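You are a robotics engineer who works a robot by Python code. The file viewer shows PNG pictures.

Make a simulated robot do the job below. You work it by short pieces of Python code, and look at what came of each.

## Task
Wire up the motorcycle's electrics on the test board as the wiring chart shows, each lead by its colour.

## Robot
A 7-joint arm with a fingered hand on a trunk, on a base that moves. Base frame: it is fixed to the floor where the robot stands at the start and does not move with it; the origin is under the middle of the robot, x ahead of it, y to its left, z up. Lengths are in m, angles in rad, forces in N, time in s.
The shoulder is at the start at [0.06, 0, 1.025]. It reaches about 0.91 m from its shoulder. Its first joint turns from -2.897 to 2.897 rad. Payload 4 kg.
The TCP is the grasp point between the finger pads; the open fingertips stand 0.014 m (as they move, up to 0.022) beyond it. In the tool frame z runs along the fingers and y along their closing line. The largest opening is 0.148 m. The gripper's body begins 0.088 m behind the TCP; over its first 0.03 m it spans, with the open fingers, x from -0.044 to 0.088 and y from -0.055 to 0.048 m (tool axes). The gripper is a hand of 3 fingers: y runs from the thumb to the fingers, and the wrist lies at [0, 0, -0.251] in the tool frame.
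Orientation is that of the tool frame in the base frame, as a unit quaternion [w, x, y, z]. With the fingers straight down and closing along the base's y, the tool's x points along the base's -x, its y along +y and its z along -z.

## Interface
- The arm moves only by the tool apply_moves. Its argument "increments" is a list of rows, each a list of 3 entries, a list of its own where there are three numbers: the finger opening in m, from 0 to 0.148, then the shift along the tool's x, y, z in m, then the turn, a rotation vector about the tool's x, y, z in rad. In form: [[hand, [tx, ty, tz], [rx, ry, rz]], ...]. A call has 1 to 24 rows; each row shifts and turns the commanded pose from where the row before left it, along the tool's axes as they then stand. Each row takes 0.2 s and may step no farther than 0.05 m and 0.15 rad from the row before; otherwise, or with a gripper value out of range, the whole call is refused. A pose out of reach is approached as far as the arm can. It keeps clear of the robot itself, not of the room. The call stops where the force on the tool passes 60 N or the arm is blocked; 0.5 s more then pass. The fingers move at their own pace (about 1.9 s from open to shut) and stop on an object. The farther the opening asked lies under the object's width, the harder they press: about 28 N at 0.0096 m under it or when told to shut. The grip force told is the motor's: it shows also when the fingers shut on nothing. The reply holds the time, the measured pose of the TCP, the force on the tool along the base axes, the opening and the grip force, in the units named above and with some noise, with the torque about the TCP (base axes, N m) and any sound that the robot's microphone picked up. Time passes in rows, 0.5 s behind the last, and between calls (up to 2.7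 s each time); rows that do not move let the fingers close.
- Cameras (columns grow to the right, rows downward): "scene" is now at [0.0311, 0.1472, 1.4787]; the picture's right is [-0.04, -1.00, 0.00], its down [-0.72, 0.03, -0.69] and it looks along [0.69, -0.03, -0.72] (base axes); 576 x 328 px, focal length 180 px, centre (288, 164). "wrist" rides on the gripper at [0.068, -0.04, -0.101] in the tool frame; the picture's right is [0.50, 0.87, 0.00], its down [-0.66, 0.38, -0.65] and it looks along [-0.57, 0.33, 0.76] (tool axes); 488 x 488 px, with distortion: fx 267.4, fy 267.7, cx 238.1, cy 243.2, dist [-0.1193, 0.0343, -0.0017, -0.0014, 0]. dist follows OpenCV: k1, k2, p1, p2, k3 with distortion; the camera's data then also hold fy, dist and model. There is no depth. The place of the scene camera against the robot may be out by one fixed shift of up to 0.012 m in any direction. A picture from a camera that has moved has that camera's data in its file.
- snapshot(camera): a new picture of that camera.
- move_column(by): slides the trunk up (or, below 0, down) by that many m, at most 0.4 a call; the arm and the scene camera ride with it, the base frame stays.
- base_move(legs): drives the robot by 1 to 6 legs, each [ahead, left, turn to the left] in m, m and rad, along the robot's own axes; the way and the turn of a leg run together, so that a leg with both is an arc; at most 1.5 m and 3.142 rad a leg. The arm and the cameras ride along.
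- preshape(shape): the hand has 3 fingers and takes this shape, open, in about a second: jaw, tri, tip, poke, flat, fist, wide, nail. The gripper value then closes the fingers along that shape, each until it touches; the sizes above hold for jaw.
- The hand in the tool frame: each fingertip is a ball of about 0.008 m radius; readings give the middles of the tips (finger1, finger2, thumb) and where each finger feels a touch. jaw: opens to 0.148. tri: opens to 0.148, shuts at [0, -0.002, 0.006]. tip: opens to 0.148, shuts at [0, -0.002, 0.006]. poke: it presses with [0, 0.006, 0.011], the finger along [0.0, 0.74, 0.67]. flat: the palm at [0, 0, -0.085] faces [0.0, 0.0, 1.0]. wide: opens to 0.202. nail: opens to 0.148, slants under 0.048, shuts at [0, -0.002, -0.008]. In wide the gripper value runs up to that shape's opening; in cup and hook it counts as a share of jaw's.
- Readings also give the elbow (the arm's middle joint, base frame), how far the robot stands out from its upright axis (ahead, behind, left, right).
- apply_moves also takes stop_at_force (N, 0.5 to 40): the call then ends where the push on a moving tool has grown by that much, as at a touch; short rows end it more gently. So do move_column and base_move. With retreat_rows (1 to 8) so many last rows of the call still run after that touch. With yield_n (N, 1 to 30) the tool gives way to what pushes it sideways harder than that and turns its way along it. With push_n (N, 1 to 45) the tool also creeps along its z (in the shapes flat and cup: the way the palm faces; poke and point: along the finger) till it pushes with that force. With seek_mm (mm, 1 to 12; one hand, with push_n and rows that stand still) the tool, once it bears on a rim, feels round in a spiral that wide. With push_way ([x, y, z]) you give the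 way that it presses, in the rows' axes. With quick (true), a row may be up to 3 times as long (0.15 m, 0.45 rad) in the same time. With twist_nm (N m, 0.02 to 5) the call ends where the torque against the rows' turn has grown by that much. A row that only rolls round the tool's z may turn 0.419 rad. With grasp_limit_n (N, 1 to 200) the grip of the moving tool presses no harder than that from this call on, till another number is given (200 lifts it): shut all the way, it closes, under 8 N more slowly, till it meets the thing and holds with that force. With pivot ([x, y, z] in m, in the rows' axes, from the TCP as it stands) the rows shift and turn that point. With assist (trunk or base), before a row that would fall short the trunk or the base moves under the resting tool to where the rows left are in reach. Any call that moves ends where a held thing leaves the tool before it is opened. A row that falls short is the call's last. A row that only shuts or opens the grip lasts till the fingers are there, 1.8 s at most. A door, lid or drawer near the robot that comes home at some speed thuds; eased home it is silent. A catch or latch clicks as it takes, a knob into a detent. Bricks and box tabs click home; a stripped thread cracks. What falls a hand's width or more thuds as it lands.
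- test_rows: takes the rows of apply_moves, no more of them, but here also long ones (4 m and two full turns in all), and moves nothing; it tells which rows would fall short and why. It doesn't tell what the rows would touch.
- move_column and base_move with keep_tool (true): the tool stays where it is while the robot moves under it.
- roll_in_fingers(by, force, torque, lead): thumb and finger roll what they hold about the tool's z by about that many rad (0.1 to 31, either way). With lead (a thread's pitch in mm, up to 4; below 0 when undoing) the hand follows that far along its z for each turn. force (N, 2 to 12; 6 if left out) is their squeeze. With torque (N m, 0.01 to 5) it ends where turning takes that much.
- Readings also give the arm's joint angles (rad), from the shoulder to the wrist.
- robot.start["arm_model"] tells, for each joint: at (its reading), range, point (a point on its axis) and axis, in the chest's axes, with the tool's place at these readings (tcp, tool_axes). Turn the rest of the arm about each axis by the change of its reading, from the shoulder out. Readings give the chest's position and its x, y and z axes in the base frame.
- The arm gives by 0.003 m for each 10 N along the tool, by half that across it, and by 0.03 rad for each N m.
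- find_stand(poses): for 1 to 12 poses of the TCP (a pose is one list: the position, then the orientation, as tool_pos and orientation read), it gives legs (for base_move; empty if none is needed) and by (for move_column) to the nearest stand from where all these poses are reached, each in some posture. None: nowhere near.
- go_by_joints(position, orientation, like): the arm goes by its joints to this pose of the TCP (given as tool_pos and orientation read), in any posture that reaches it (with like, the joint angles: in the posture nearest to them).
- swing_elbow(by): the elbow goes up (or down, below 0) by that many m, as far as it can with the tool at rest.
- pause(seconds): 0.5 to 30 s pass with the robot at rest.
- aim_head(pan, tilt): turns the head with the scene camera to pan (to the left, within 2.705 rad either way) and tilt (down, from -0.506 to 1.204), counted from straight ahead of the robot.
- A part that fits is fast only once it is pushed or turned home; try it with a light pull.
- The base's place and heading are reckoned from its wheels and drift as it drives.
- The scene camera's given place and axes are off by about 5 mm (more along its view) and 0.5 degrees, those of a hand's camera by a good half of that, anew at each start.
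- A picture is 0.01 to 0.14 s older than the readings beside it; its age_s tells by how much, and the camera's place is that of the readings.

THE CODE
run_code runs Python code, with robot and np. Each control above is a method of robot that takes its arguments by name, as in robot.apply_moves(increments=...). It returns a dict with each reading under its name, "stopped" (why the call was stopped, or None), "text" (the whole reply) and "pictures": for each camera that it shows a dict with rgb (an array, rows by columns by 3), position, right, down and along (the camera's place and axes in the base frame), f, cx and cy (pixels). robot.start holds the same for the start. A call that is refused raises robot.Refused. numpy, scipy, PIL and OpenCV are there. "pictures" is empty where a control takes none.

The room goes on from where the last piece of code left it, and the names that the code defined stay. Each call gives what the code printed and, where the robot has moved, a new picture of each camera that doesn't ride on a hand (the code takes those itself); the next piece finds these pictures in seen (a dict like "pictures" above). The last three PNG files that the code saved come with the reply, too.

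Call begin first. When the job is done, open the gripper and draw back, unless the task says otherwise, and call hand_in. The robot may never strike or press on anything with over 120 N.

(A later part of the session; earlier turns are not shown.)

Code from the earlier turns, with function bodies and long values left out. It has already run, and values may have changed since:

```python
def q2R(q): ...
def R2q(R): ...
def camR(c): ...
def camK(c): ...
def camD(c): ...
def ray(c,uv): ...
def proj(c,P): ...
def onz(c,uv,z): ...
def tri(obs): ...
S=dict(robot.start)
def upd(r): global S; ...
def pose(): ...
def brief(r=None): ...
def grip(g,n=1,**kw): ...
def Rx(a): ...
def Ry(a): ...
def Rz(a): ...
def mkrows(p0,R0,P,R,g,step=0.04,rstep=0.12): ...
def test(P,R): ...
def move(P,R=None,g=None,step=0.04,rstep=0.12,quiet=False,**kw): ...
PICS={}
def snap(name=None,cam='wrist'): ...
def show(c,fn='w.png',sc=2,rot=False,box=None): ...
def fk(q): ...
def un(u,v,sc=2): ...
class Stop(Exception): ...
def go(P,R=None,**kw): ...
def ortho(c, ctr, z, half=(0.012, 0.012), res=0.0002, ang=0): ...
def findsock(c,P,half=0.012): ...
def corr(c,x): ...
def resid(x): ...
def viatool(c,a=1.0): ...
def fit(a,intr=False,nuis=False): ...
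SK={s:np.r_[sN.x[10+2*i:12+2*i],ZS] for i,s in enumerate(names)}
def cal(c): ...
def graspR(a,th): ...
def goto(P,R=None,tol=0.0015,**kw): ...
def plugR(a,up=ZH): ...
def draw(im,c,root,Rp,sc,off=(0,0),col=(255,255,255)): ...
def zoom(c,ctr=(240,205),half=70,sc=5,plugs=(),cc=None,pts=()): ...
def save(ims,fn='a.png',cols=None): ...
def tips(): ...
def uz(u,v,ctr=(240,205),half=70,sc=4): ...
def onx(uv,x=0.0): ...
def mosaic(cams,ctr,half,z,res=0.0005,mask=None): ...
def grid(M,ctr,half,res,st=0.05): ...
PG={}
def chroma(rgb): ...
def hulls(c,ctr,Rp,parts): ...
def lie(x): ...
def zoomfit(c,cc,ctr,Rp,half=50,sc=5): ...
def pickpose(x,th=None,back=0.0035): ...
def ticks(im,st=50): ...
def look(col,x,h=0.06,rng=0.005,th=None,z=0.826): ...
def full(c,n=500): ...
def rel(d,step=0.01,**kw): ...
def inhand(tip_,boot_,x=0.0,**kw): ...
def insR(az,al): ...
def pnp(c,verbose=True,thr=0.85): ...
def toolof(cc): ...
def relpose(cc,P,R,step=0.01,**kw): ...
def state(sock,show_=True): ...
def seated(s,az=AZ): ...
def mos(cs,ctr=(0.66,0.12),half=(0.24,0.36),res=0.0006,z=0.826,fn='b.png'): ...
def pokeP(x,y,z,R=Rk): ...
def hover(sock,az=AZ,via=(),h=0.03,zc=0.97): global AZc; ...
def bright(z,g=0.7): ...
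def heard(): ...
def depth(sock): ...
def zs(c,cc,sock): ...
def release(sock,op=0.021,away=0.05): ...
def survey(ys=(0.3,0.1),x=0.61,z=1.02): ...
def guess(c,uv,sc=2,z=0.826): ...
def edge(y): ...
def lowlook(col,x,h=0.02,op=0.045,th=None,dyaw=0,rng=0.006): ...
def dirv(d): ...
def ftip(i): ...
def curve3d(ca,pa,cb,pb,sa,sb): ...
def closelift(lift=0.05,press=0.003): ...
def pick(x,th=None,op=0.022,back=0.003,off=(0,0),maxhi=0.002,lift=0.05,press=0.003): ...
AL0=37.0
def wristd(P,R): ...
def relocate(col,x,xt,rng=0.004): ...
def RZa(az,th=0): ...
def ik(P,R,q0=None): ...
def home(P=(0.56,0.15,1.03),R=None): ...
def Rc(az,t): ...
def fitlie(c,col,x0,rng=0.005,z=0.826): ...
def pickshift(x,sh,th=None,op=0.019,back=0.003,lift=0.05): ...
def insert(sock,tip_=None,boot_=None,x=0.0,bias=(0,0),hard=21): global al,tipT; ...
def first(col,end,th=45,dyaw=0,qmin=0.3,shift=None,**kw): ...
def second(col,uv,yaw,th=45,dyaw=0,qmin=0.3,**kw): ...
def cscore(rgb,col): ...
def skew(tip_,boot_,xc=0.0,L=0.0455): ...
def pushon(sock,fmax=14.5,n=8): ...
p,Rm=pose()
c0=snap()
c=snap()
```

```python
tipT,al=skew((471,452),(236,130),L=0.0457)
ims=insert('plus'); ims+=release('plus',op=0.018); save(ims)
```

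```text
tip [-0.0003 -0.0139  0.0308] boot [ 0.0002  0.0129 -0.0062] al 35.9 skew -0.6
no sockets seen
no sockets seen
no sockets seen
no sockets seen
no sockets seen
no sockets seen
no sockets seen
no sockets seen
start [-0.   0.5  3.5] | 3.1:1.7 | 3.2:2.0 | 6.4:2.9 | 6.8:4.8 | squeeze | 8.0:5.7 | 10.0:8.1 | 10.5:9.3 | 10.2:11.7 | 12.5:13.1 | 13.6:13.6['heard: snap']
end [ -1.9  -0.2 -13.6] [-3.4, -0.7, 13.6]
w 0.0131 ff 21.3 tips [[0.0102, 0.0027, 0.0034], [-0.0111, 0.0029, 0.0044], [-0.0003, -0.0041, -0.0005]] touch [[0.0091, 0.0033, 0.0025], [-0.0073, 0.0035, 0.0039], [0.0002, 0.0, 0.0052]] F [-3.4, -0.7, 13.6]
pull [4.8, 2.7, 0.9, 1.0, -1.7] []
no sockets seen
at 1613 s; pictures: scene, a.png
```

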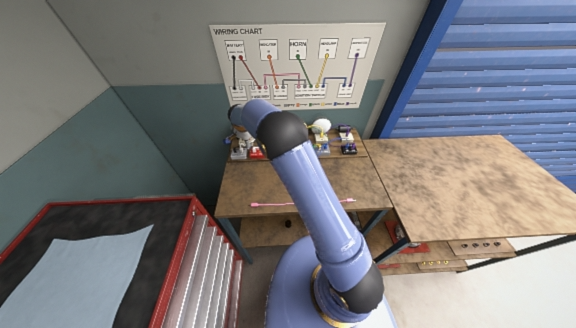

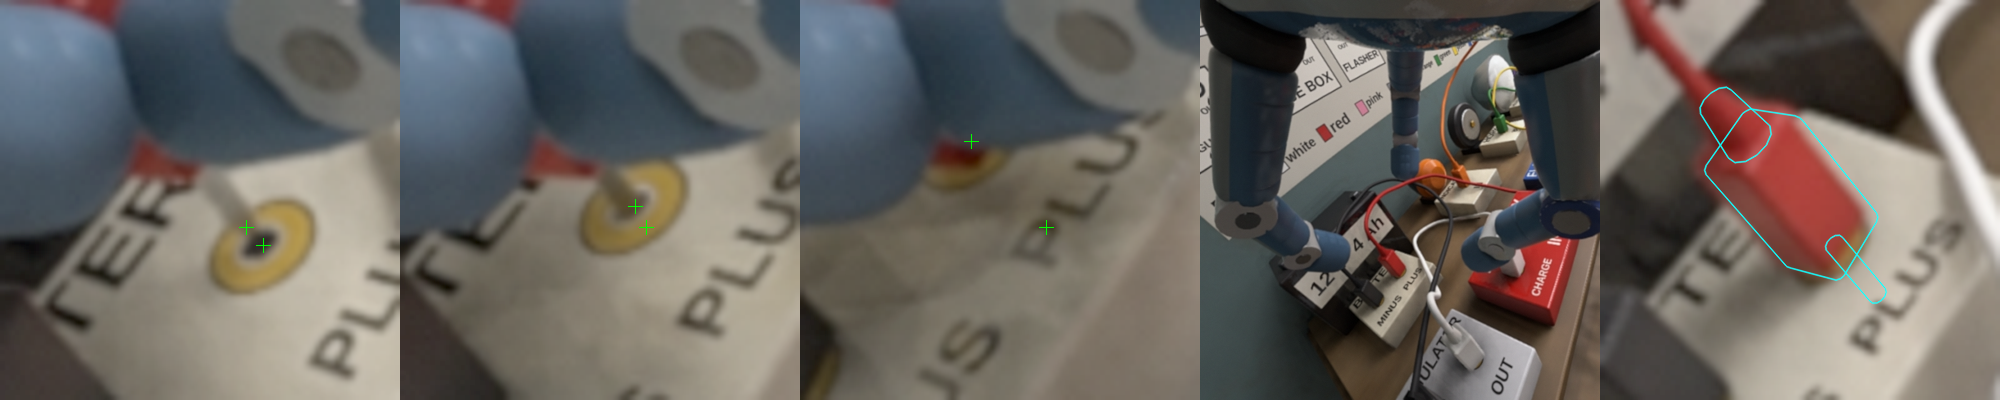

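```python
rel([-0.01,0,0.04],0.01); cs=survey((0.24,)); save([full(cs[0],976)])
```

```text
at 1620 s; pictures: scene, a.png
```

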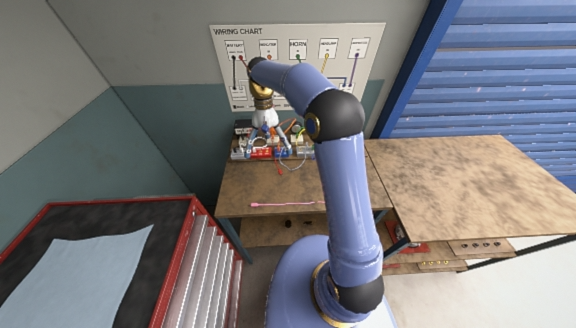

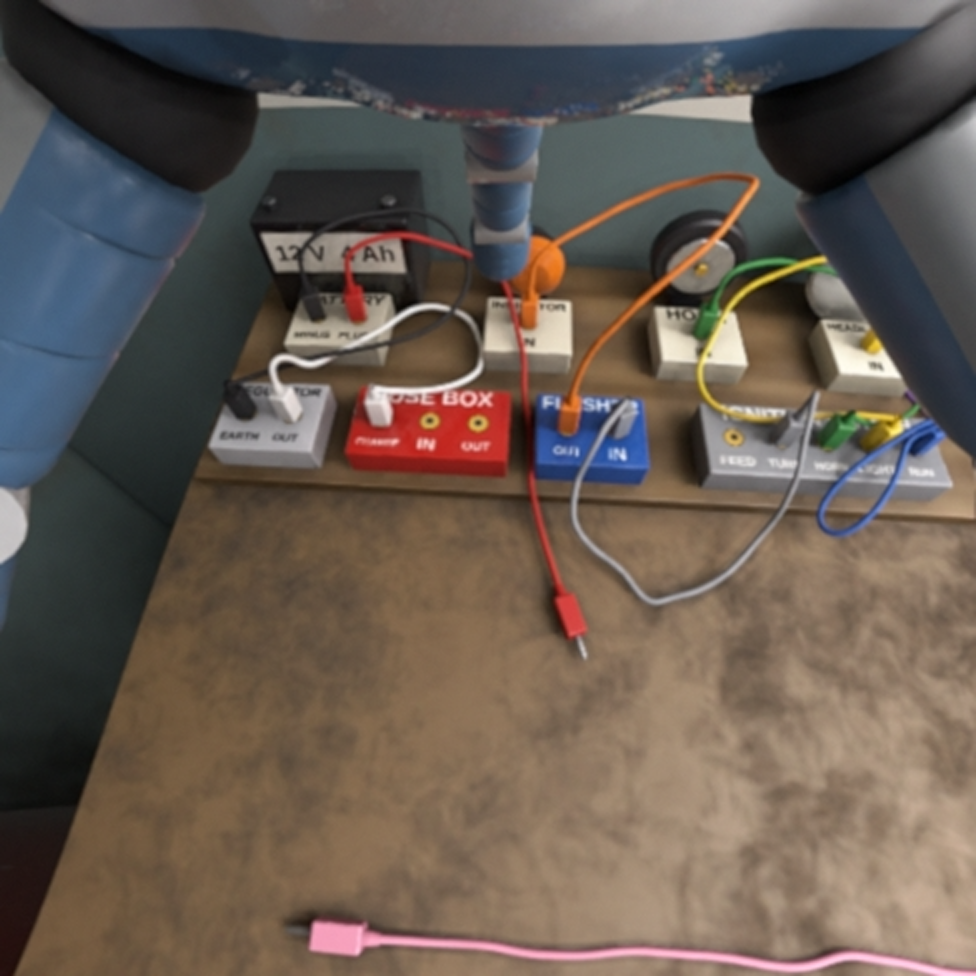

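```python
c=cs[-1]; x,q=fitlie(c,'red',guess(c,(570,615))+[np.radians(-160)]); print(x,np.degrees(x[2]),q)
for th in (45,42,40,38):
  for dy in (0,8):
    P,R=pickpose([x[0],x[1],x[2]+np.radians(dy)],th); w=P-0.251*R[:,2]
    print(th,dy,np.round(w,3),'%.3f'%np.linalg.norm(w-[0.171,0.072,1.024]),ik(P,R),[np.round(P+R@np.array([s*0.043,0.025,-0.040]),3) for s in(1,-1)])
save([zoomfit(c,cal(c),*lie(x),half=40)])
```

```text
[np.float64(0.6421082138819698), np.float64(0.1982883272374671), np.float64(-2.832450280325105)] -162.28744674327544 0.9688974009672929
45 0 [0.816 0.254 1.018] 0.670 (array([-0.2864,  1.2668, -0.0356,  0.6183,  0.0006,  1.9871, -0.0474]), np.float64(1.3425179611014875)) [array([0.677, 0.255, 0.851]), array([0.703, 0.173, 0.851])]
45 8 [0.806 0.277 1.018] 0.668 (array([-0.3557,  1.2736, -0.139 ,  0.6135,  0.0001,  1.9871, -0.1884]), np.float64(1.151571203547819)) [array([0.669, 0.259, 0.851]), array([0.706, 0.182, 0.851])]
42 0 [0.806 0.251 1.027] 0.660 (array([-0.2845,  1.2719, -0.0327,  0.5967,  0.0003,  1.9871, -0.0463]), np.float64(0.4620733057619871)) [array([0.676, 0.254, 0.853]), array([0.702, 0.172, 0.853])]
42 8 [0.797 0.273 1.027] 0.658 (array([-0.3477,  1.2777, -0.1266,  0.5921, -0.0016,  1.9871, -0.1839]), np.float64(0.28558752792076947)) [array([0.668, 0.259, 0.853]), array([0.705, 0.181, 0.853])]
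40 0 [0.799 0.249 1.032] 0.653 (array([-0.2748,  1.2612, -0.0007,  0.6087, -0.0235,  1.9696, -0.0361]), np.float64(3.968498812166446e-07)) [array([0.675, 0.254, 0.855]), array([0.702, 0.172, 0.855])]
40 8 [0.791 0.27  1.032] 0.651 (array([-0.3107,  1.2464, -0.0029,  0.6387, -0.0936,  1.9482, -0.1432]), np.float64(1.5724308929661847e-06)) [array([0.667, 0.258, 0.855]), array([0.705, 0.181, 0.855])]
38 0 [0.793 0.246 1.038] 0.646 (array([-0.2744,  1.2046, -0.0007,  0.7069, -0.0221,  1.893 , -0.035 ]), np.float64(3.659671413965091e-07)) [array([0.675, 0.254, 0.856]), array([0.701, 0.172, 0.856])]
38 8 [0.784 0.267 1.038] 0.644 (array([-0.3092,  1.193 , -0.0027,  0.7305, -0.0884,  1.8753, -0.1392]), np.float64(1.45613603872911e-06)) [array([0.667, 0.258, 0.856]), array([0.704, 0.18 , 0.856])]
at 1620 s; pictures: a.png
```

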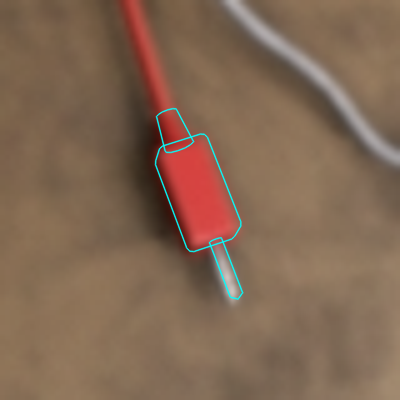

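```python
second('red',(570,615),-162,th=39)
```

```text
[0.6421 0.1983] -162.24177323618153 0.9690467810650546
ik (array([-0.2747,  1.2316, -0.0007,  0.6604, -0.0232,  1.93  , -0.0361]), np.float64(3.87267800306392e-07)) knuckles [array([0.675, 0.254, 0.855]), array([0.701, 0.172, 0.855])]
fit red [0.6407 0.199 ] yaw -161.9 q 0.80
fit red [0.64   0.1989] yaw -162.6 q 0.72 None [-0.37, -0.01, 0.36]
down: off [-0.0019  0.0004 -0.0014] touch [[0.0131, 0.0129, 0.0153], [-0.013, 0.0123, 0.0157], None] True
w 0.0092 ff 12.0 tips [[0.0114, 0.0036, 0.0049], [-0.011, 0.0037, 0.0051], [0.0, -0.0073, 0.0044]] touch [[0.0062, 0.0038, 0.0051], [-0.0055, 0.0042, 0.0049], [-0.0003, -0.0038, 0.0095]] F [0.7, 0.9, -0.4]
at 1639 s; pictures: scene, b.png
```

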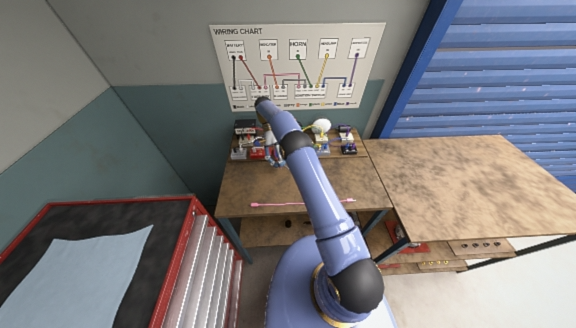

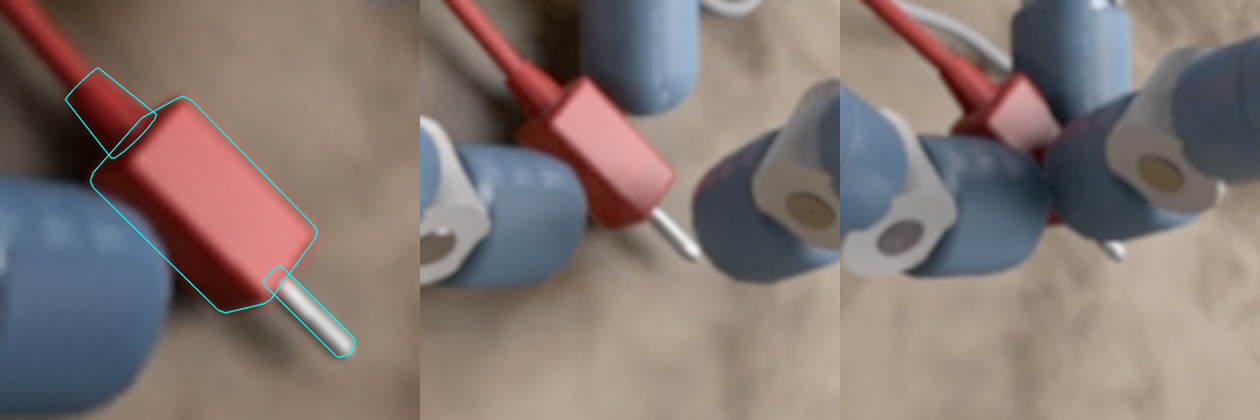

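```python
c=hover('fin',az=195,via=[([0.635,0.22,0.95],RZa(-165,10)),([0.68,0.28,0.97],insR(190,AL0))],zc=0.96,h=0.025)
```

```text
w 0.0079 ff 12.3 tips [[0.0114, 0.0036, 0.0049], [-0.011, 0.0037, 0.0051], [-0.0003, -0.0042, 0.0029]] touch [[0.0063, 0.0042, 0.0043], [-0.0062, 0.0043, 0.0049], [-0.0001, -0.0003, 0.0065]] F [0.0, 0.1, -0.4]
at 1646 s; pictures: scene, a.png
```

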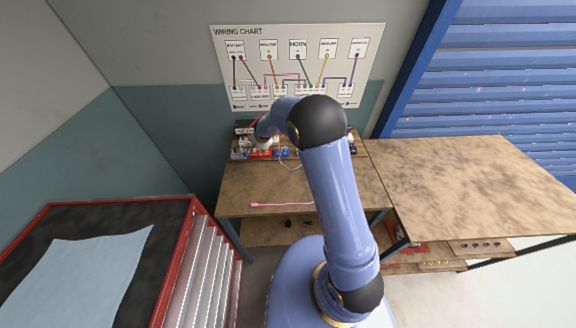

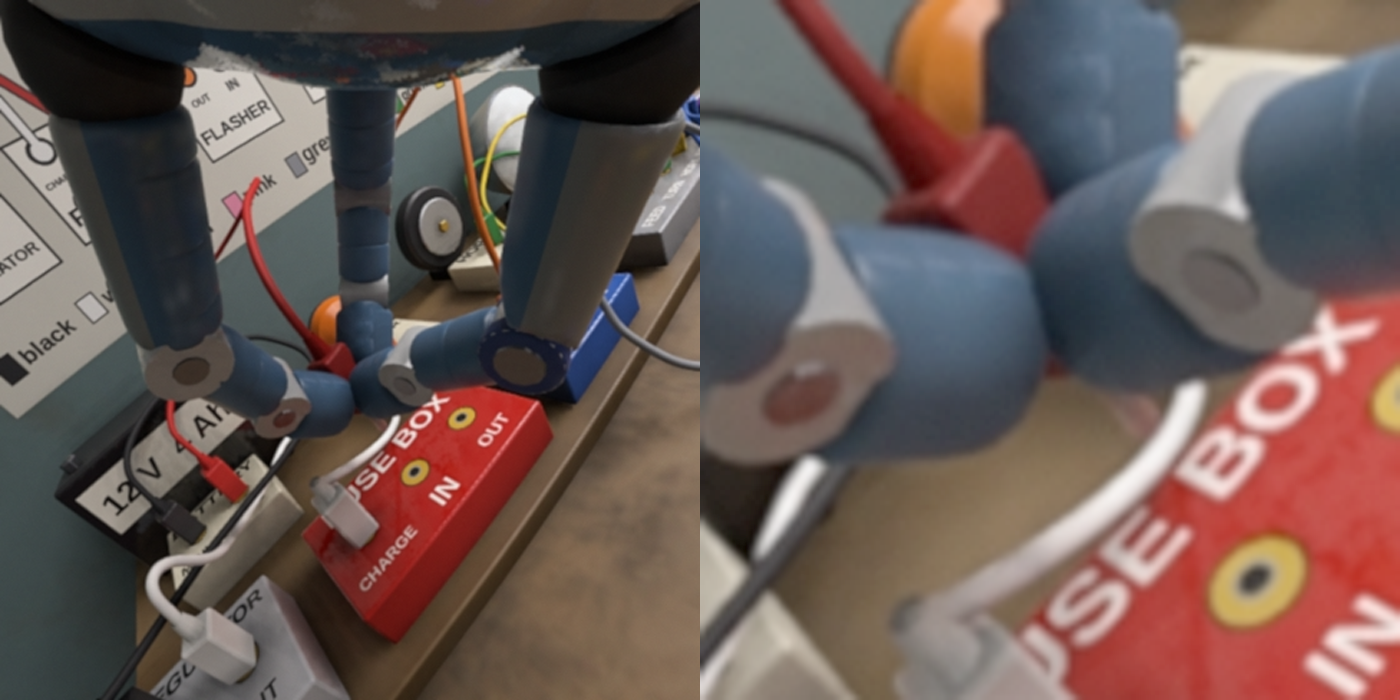

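```python
skew((447,424),(188,120),L=0.046)
AZc=203; Ri=insR(AZc,36); goto(SK['fin']-Ri@np.array([0,-0.011,0.028])+[-0.006,0,0.02],Ri,step=0.005,rstep=0.05); rel([0,0,-0.013],0.004); rel([0.006,0,0],0.003)
c=snap(); tips(); save([full(c,700),bright(zoom(c,sc=5))])
```

```text
tip [-0.002  -0.0101  0.0307] boot [ 0.0011  0.0176 -0.0058] al 37.2 skew -3.9
w 0.0082 ff 12.3 tips [[0.0114, 0.0036, 0.0049], [-0.011, 0.0037, 0.0051], [-0.0003, -0.0058, 0.0027]] touch [[0.0058, 0.0042, 0.0046], [-0.0058, 0.0036, 0.0045], [-0.0004, -0.0007, 0.0074]] F [0.3, -0.7, 0.8]
at 1650 s; pictures: scene, a.png
```

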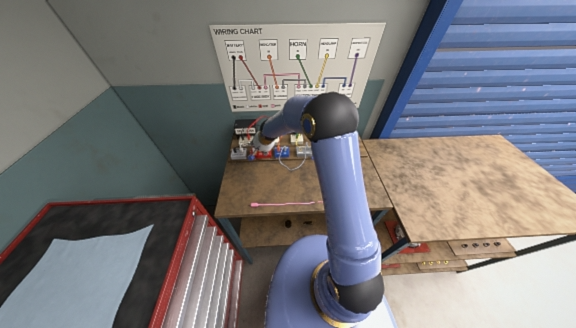

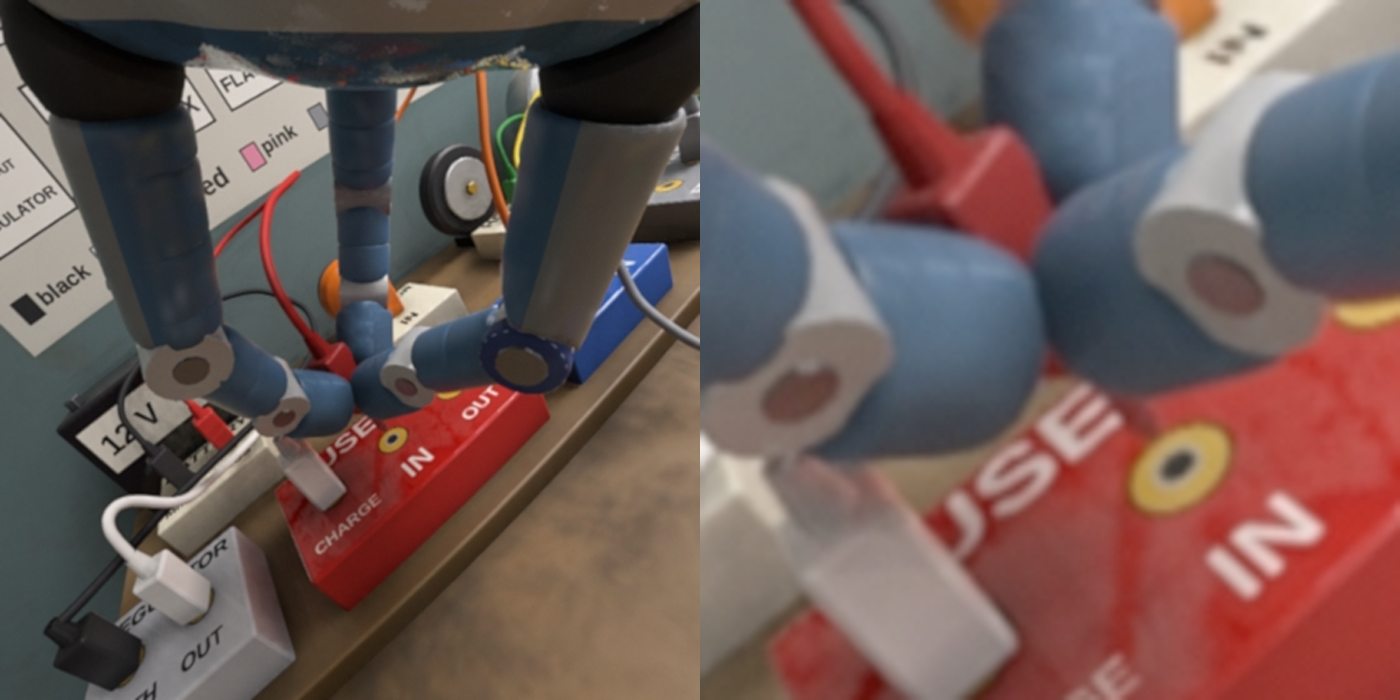

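```python
tipT,al=skew((450,428),(197,108),L=0.046)
ims=insert('fin'); ims+=release('fin',op=0.018); save(ims)
```

```text
tip [-0.001  -0.0109  0.0293] boot [ 0.0005  0.0169 -0.0073] al 37.2 skew -1.8
no sockets seen
no sockets seen
no sockets seen
no sockets seen
no sockets seen
no sockets seen
no sockets seen
no sockets seen
no sockets seen
no sockets seen
start [0.  0.1 4.3] | 3.3:-0.8 | 4.6:1.3 | 4.6:2.7 | 7.5:2.6 | squeeze | 7.9:3.8 | 10.1:4.9 | 11.0:7.8 | 11.6:9.8 | 13.7:7.9['heard: snap'] | 16.2:8.9
end [ -2.1  -1.4 -16.2] [-1.6, -0.6, 8.9]
w 0.0082 ff 21.0 tips [[0.0095, 0.0043, 0.0046], [-0.011, 0.0038, 0.004], [0.0002, -0.0032, 0.003]] touch [[0.0059, 0.0039, 0.0045], [-0.0064, 0.0041, 0.0042], [-0.0004, 0.0002, 0.0066]] F [-1.6, -0.6, 8.9]
pull [2.6, 1.0, -1.7] []
pnp ['fout'] dx mm [0. 0. 0.] res 0.00
at 1668 s; pictures: scene, a.png
```

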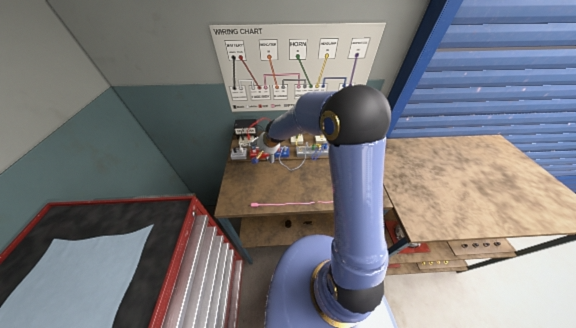

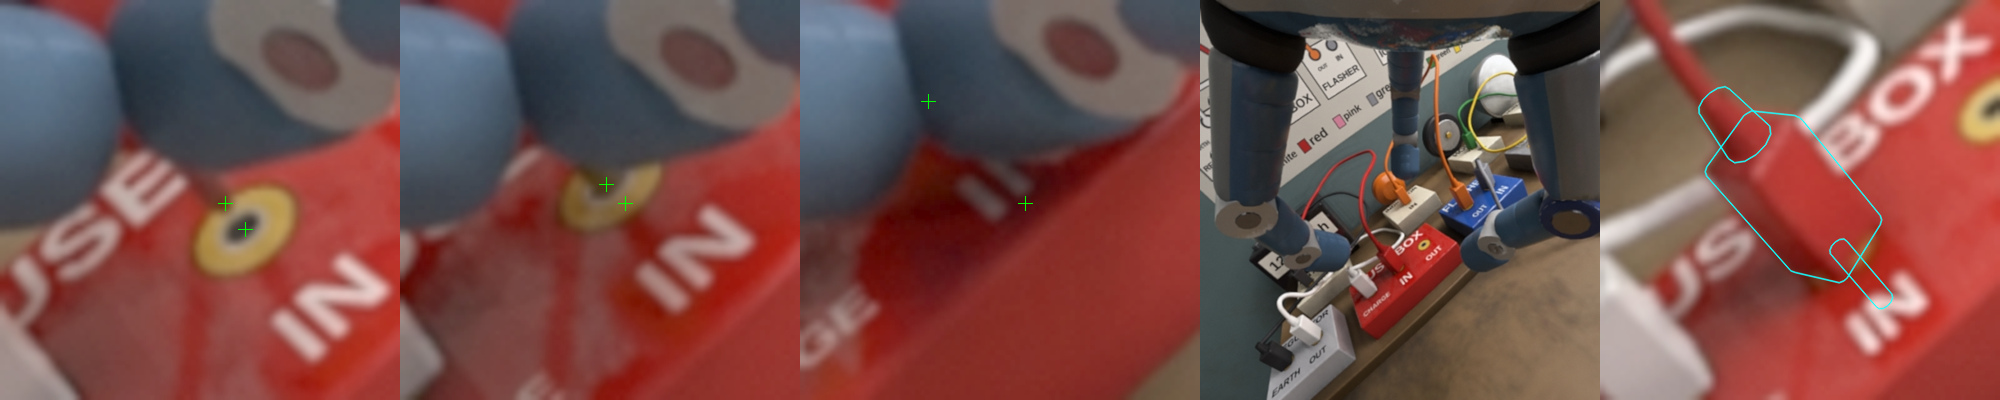

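```python
rel([-0.06,0,0.04],0.015)
P,R=pickpose(PG['pinkL']); print(ik(P,R))
go([0.56,0.25,1.02],RZa(180,5),quiet=True)
first('pink','L',qmin=0.4)
```

```text
(array([-0.1907,  0.4449,  0.0109,  2.3787,  1.4754,  0.758 ,  0.4566]), np.float64(6.912457714830638e-05))
move [0.4745 0.295  1.    ] err 0.0052 0.010 F [-0.4, 0.5, -0.5] w 0.0988 0.0 stop None
fit pink [0.4846 0.3169] yaw 88.3 q 0.79
fit pink [0.4841 0.3173] yaw 86.9 q 0.77 None [0.63, 0.0, -0.38]
down: off [ 0.0016  0.0002 -0.0011] touch [[0.0133, 0.012, 0.0151], [-0.0113, 0.0107, 0.0151], None] True
w 0.0053 ff 11.8 tips [[0.0112, 0.0044, 0.0058], [-0.0116, 0.0042, 0.0059], [0.0006, -0.005, 0.0039]] touch [[0.0066, 0.005, 0.0058], [-0.0052, 0.0046, 0.0053], [0.0003, 0.0001, 0.0075]] F [0.4, -0.2, -0.8]
at 1693 s; pictures: scene, b.png
```

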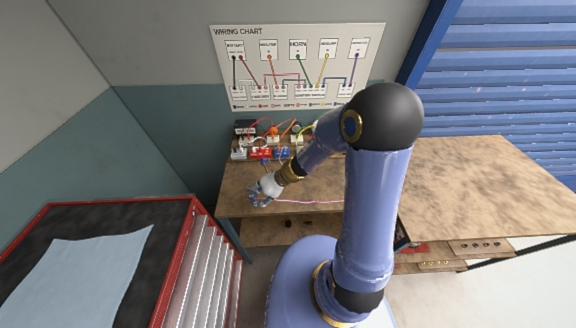

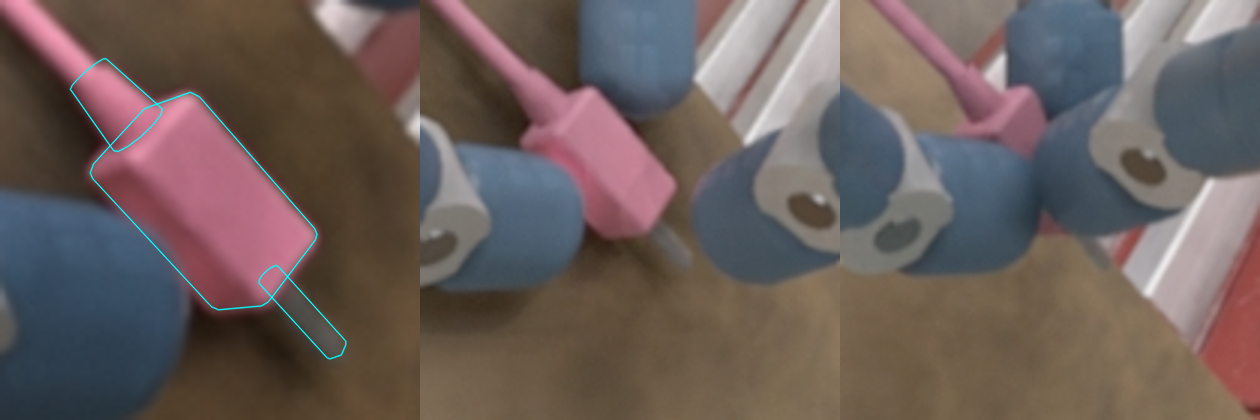

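```python
c=hover('fout',az=195,via=[([0.55,0.28,0.93],RZa(120,15)),([0.62,0.26,0.95],insR(165,25)),([0.68,0.25,0.94],insR(192,AL0))],zc=0.93,h=0.014)
```

```text
w 0.0054 ff 12.0 tips [[0.0115, 0.0037, 0.0053], [-0.0117, 0.003, 0.0036], [-0.0002, -0.0036, 0.0038]] touch [[0.0055, 0.0034, 0.0052], [-0.006, 0.0042, 0.0045], [-0.0003, 0.0011, 0.0068]] F [0.0, 0.5, -0.2]
at 1703 s; pictures: scene, a.png
```

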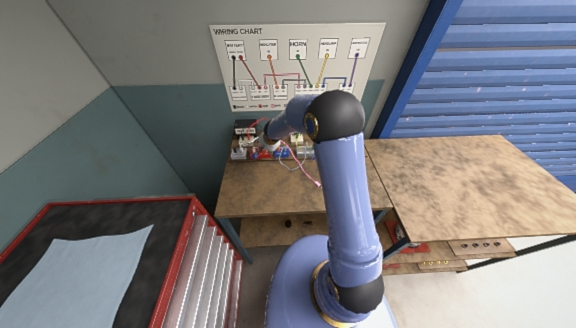

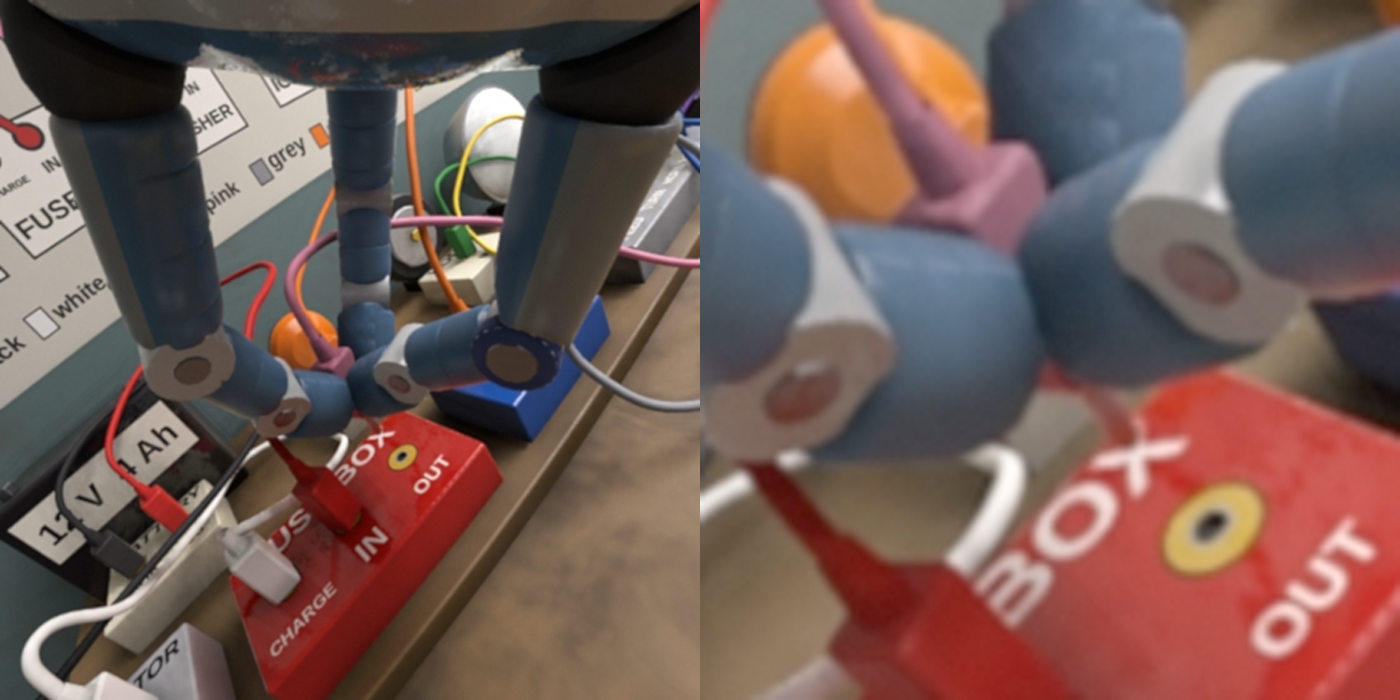

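```python
tipT,al=skew((428,441),(213,113),L=0.046)
ims=insert('fout'); ims+=release('fout',op=0.018); save(ims)
```

```text
tip [ 0.0002 -0.009   0.0321] boot [-0.0001  0.0155 -0.0068] al 32.3 skew 0.3
no sockets seen
no sockets seen
no sockets seen
no sockets seen
no sockets seen
no sockets seen
start [0.9 0.6 2.7] | 2.1:1.2 | 3.9:3.8 | 4.3:4.4 | 7.3:4.5 | squeeze | 9.0:6.5 | 10.0:7.7 | 11.6:8.8 | 11.1:11.1 | 15.8:11.0['heard: snap']
end [ -1.9  -0.1 -15.8] [-3.8, -0.6, 11.0]
w 0.0056 ff 21.1 tips [[0.0115, 0.0037, 0.0053], [-0.0112, 0.003, 0.005], [0.0002, -0.0014, 0.0024]] touch [[0.0058, 0.0036, 0.0046], [-0.0063, 0.0037, 0.005], [0.0004, 0.0031, 0.0049]] F [-3.8, -0.6, 11.0]
pull [1.0, 0.7, -1.0, -1.9] []
pnp ['feed'] dx mm [-0.2  0.4 -0.1] res 0.02
at 1721 s; pictures: scene, a.png
```

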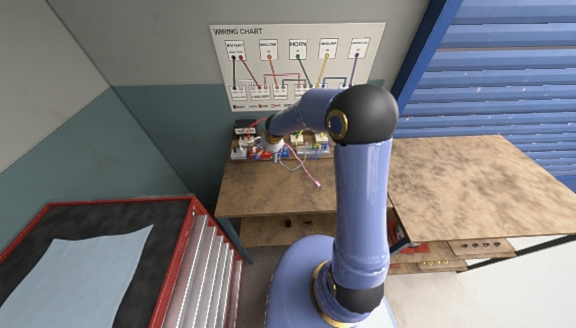

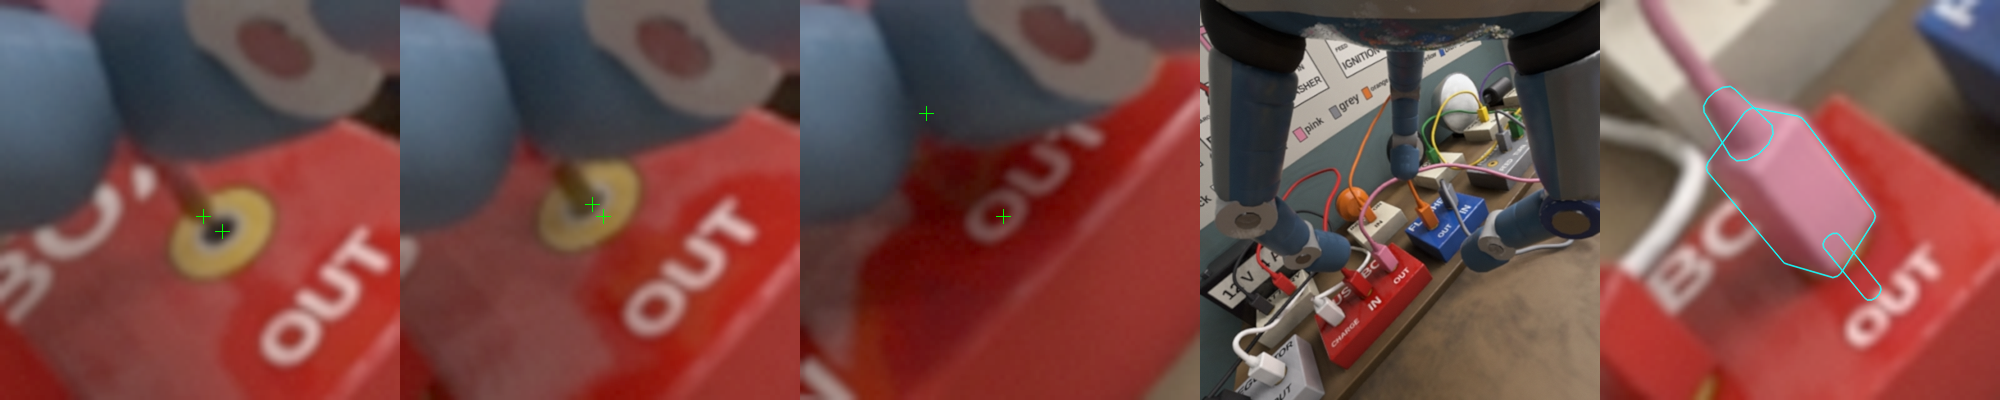

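```python
rel([-0.01,0,0.04],0.01); cs=survey((0.10,)); save([full(cs[0],976)])
```

```text
at 1728 s; pictures: scene, a.png
```

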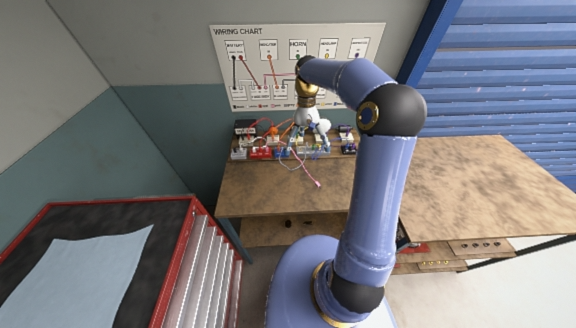

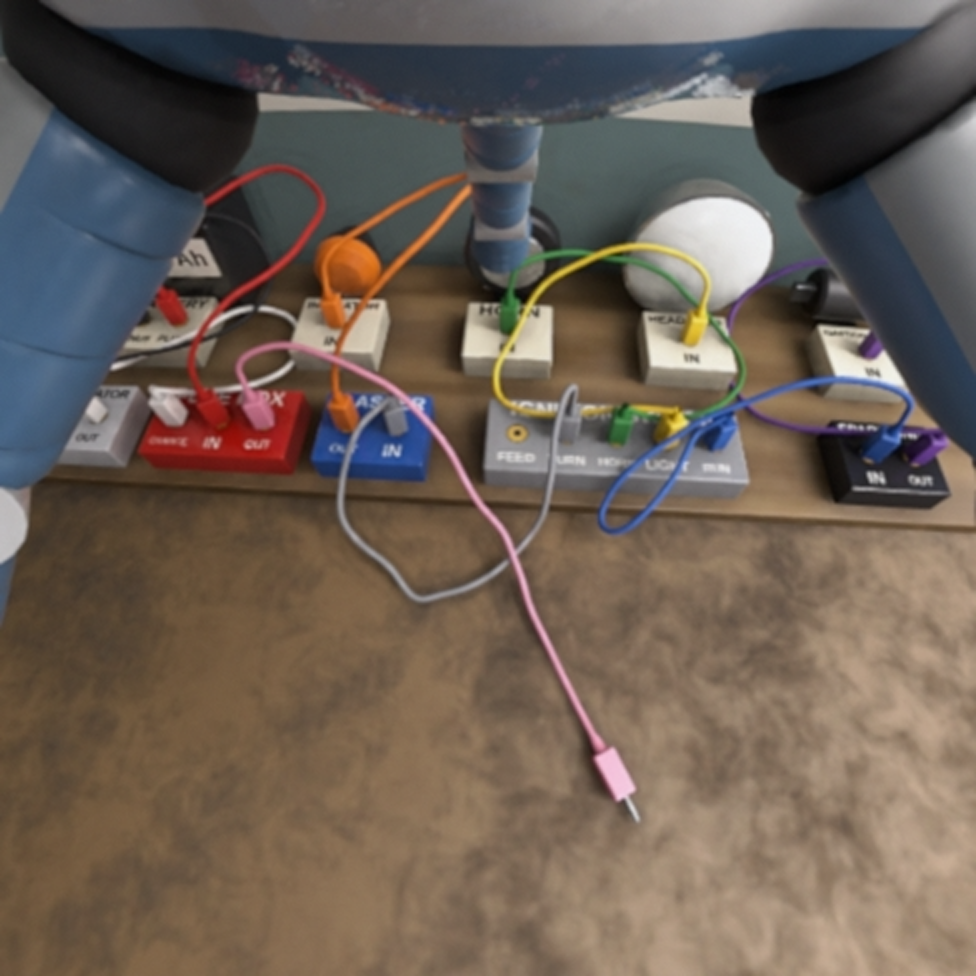

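```python
second('pink',(614,772),-160)
c=hover('feed',az=162,via=[([0.59,0.06,0.95],RZa(-170,10)),([0.66,0.10,0.97],insR(170,AL0))],zc=0.95,h=0.025)
```

```text
[0.5561 0.0424] -153.21105749339137 0.9290197431448407
ik (array([-0.1004,  0.8895, -0.0059,  1.4145, -0.2558,  1.5866, -0.2756]), np.float64(3.7936446371904884e-06)) knuckles [array([0.582, 0.104, 0.851]), array([0.621, 0.027, 0.851])]
fit pink [0.5761 0.0494] yaw -145.1 q -1.00
Traceback (most recent call last):
  File "code181", line 1, in <module>
    second('pink',(614,772),-160)
    ~~~~~~^^^^^^^^^^^^^^^^^^^^^^^
  File "code135", line 7, in second
    x,q,c=look(col,x,h=0.06,rng=0.004,th=th-2); assert q>qmin
                                                       ^^^^^^
AssertionError
at 1731 s; pictures: scene
```

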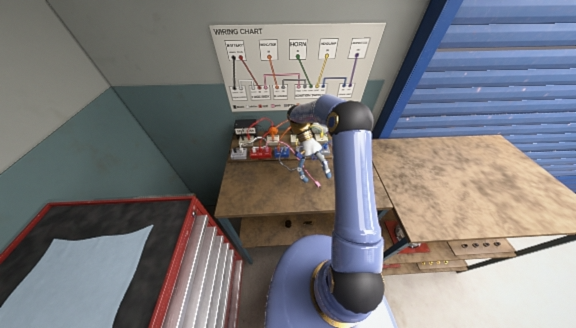

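```python
c=PICS['look']; x=[0.5561,0.0424,np.radians(-153.2)]
save([full(c,600),zoomfit(c,cal(c),*lie(x),half=50,sc=6)])
```

```text
at 1731 s; pictures: a.png
```

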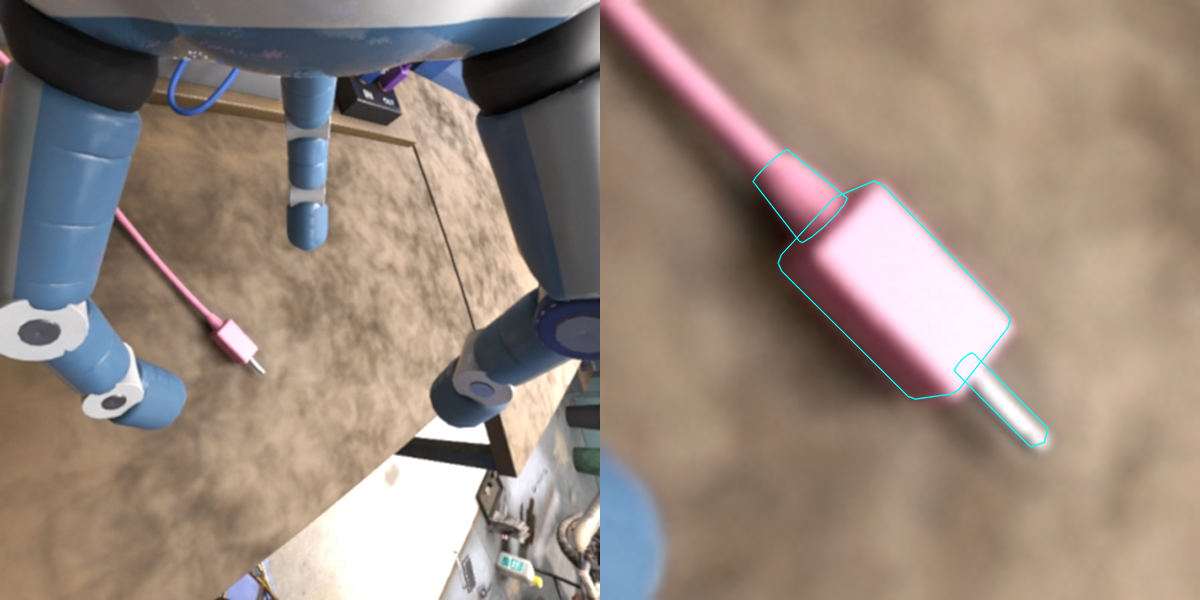

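```python
x=[0.5556,0.0421,np.radians(-153.2)]
x2,q,c=lowlook('pink',x,h=0.024,op=0.045,rng=0.003); save([zoomfit(c,cal(c),*lie(x),half=42,sc=6)])
```

```text
fit pink [0.555  0.0392] yaw -146.8 q 0.41 None [0.09, 0.16, 0.14]
at 1735 s; pictures: scene, a.png
```

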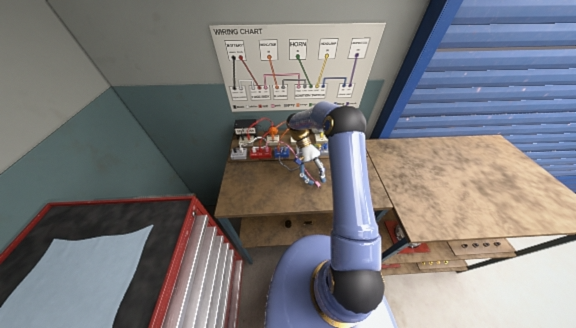

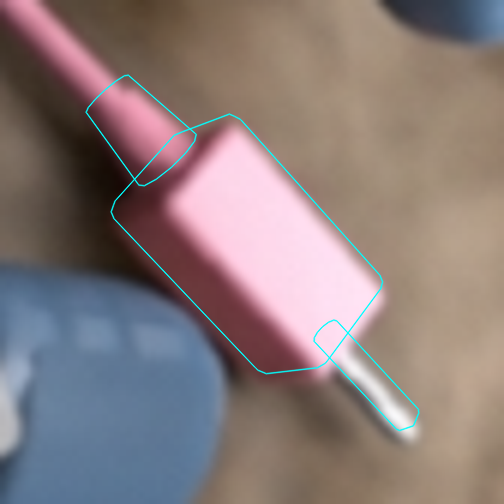

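```python
x=[0.5548,0.0417,np.radians(-153.2)]
c1,c2=pick(x); save([bright(zoom(c1,sc=3)),bright(zoom(c2,sc=3))],'b.png')
c=hover('feed',az=162,via=[([0.59,0.06,0.95],RZa(-170,10)),([0.66,0.10,0.97],insR(170,AL0))],zc=0.95,h=0.025)
```

```text
down: off [ 0.0022  0.0015 -0.0021] touch [[0.0122, 0.012, 0.0151], [-0.0131, 0.0123, 0.0156], None] True
w 0.014 ff 11.6 tips [[0.0123, 0.0038, 0.004], [-0.0106, 0.0041, 0.0043], [0.0001, -0.0075, 0.0017]] touch [[0.0062, 0.0048, 0.0041], [-0.0064, 0.0039, 0.0045], [0.0003, -0.0019, 0.0062]] F [0.7, -0.3, 0.1]
w 0.0138 ff 12.0 tips [[0.0112, 0.0037, 0.0038], [-0.0106, 0.0041, 0.0043], [0.0005, -0.0081, 0.0023]] touch [[0.0052, 0.0043, 0.0036], [-0.0059, 0.0041, 0.0033], [-0.0004, -0.0027, 0.0082]] F [-0.1, -0.5, -0.1]
at 1754 s; pictures: scene, b.png, a.png
```

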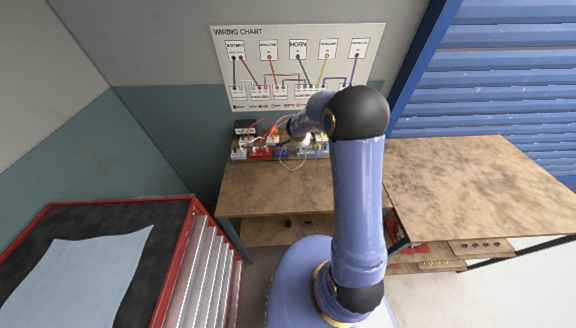

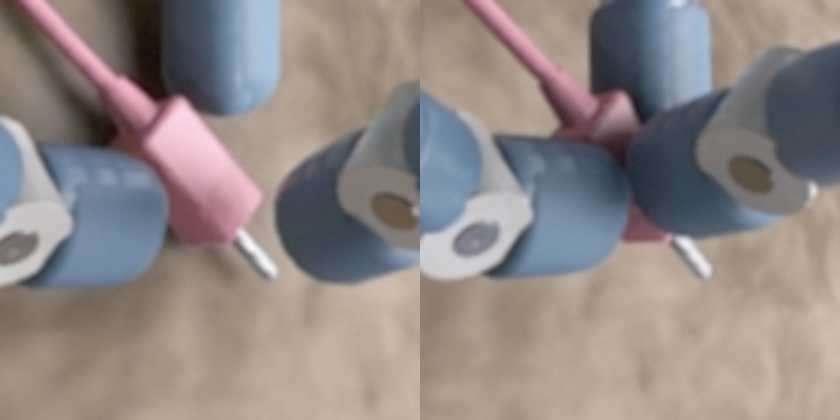

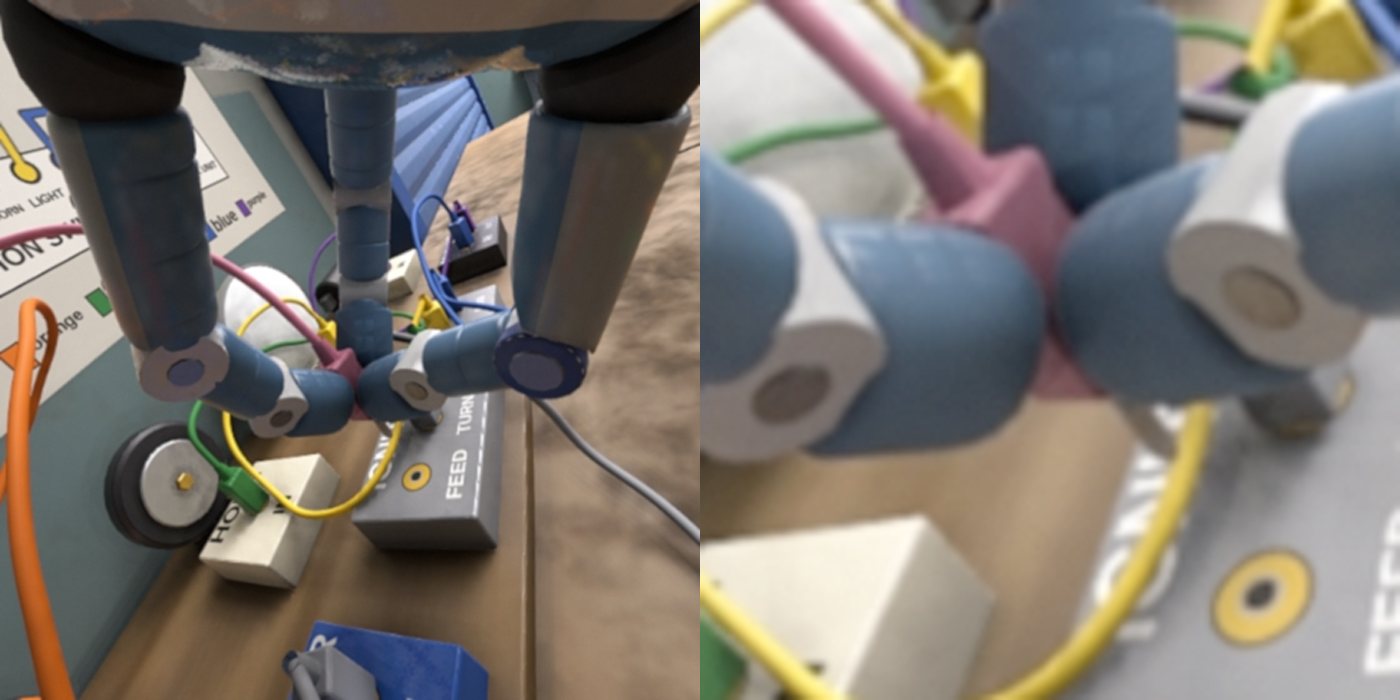

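```python
tipT,al=skew((469,449),(217,120),L=0.046)
rel([0,0,-0.016],0.004); print(S['force']); c=snap(); save([full(c,700),bright(zoom(c,sc=5))],'b.png')
assert np.linalg.norm(S['force'])<3
ims=insert('feed'); ims+=release('feed',op=0.018); save(ims)
```

```text
tip [ 0.0001 -0.0138  0.0297] boot [-0.      0.0151 -0.0061] al 38.9 skew 0.2
[-0.3, 1.5, 1.5]
no sockets seen
no sockets seen
no sockets seen
no sockets seen
no sockets seen
no sockets seen
start [ 0.4 -0.3  3.7] | 2.3:2.6 | 2.7:4.4 | 4.1:4.5 | 5.7:4.5 | 7.5:8.4 | squeeze | 8.1:9.3 | 9.8:11.7 | 12.1:9.3 | 14.3:12.1['heard: snap']
end [ -2.6   0.9 -14.3] [-4.7, 2.2, 12.1]
w 0.0088 ff 20.9 tips [[0.0111, 0.0037, 0.0051], [-0.0103, 0.0026, 0.0053], [0.0001, -0.003, 0.0003]] touch [[0.006, 0.0026, 0.0044], [-0.0056, 0.0021, 0.0051], [0.0002, -0.0007, 0.007]] F [-4.7, 2.2, 12.1]
pull [2.5, -1.2, -0.6, -2.9] []
no sockets seen
at 1773 s; pictures: scene, b.png, a.png
```

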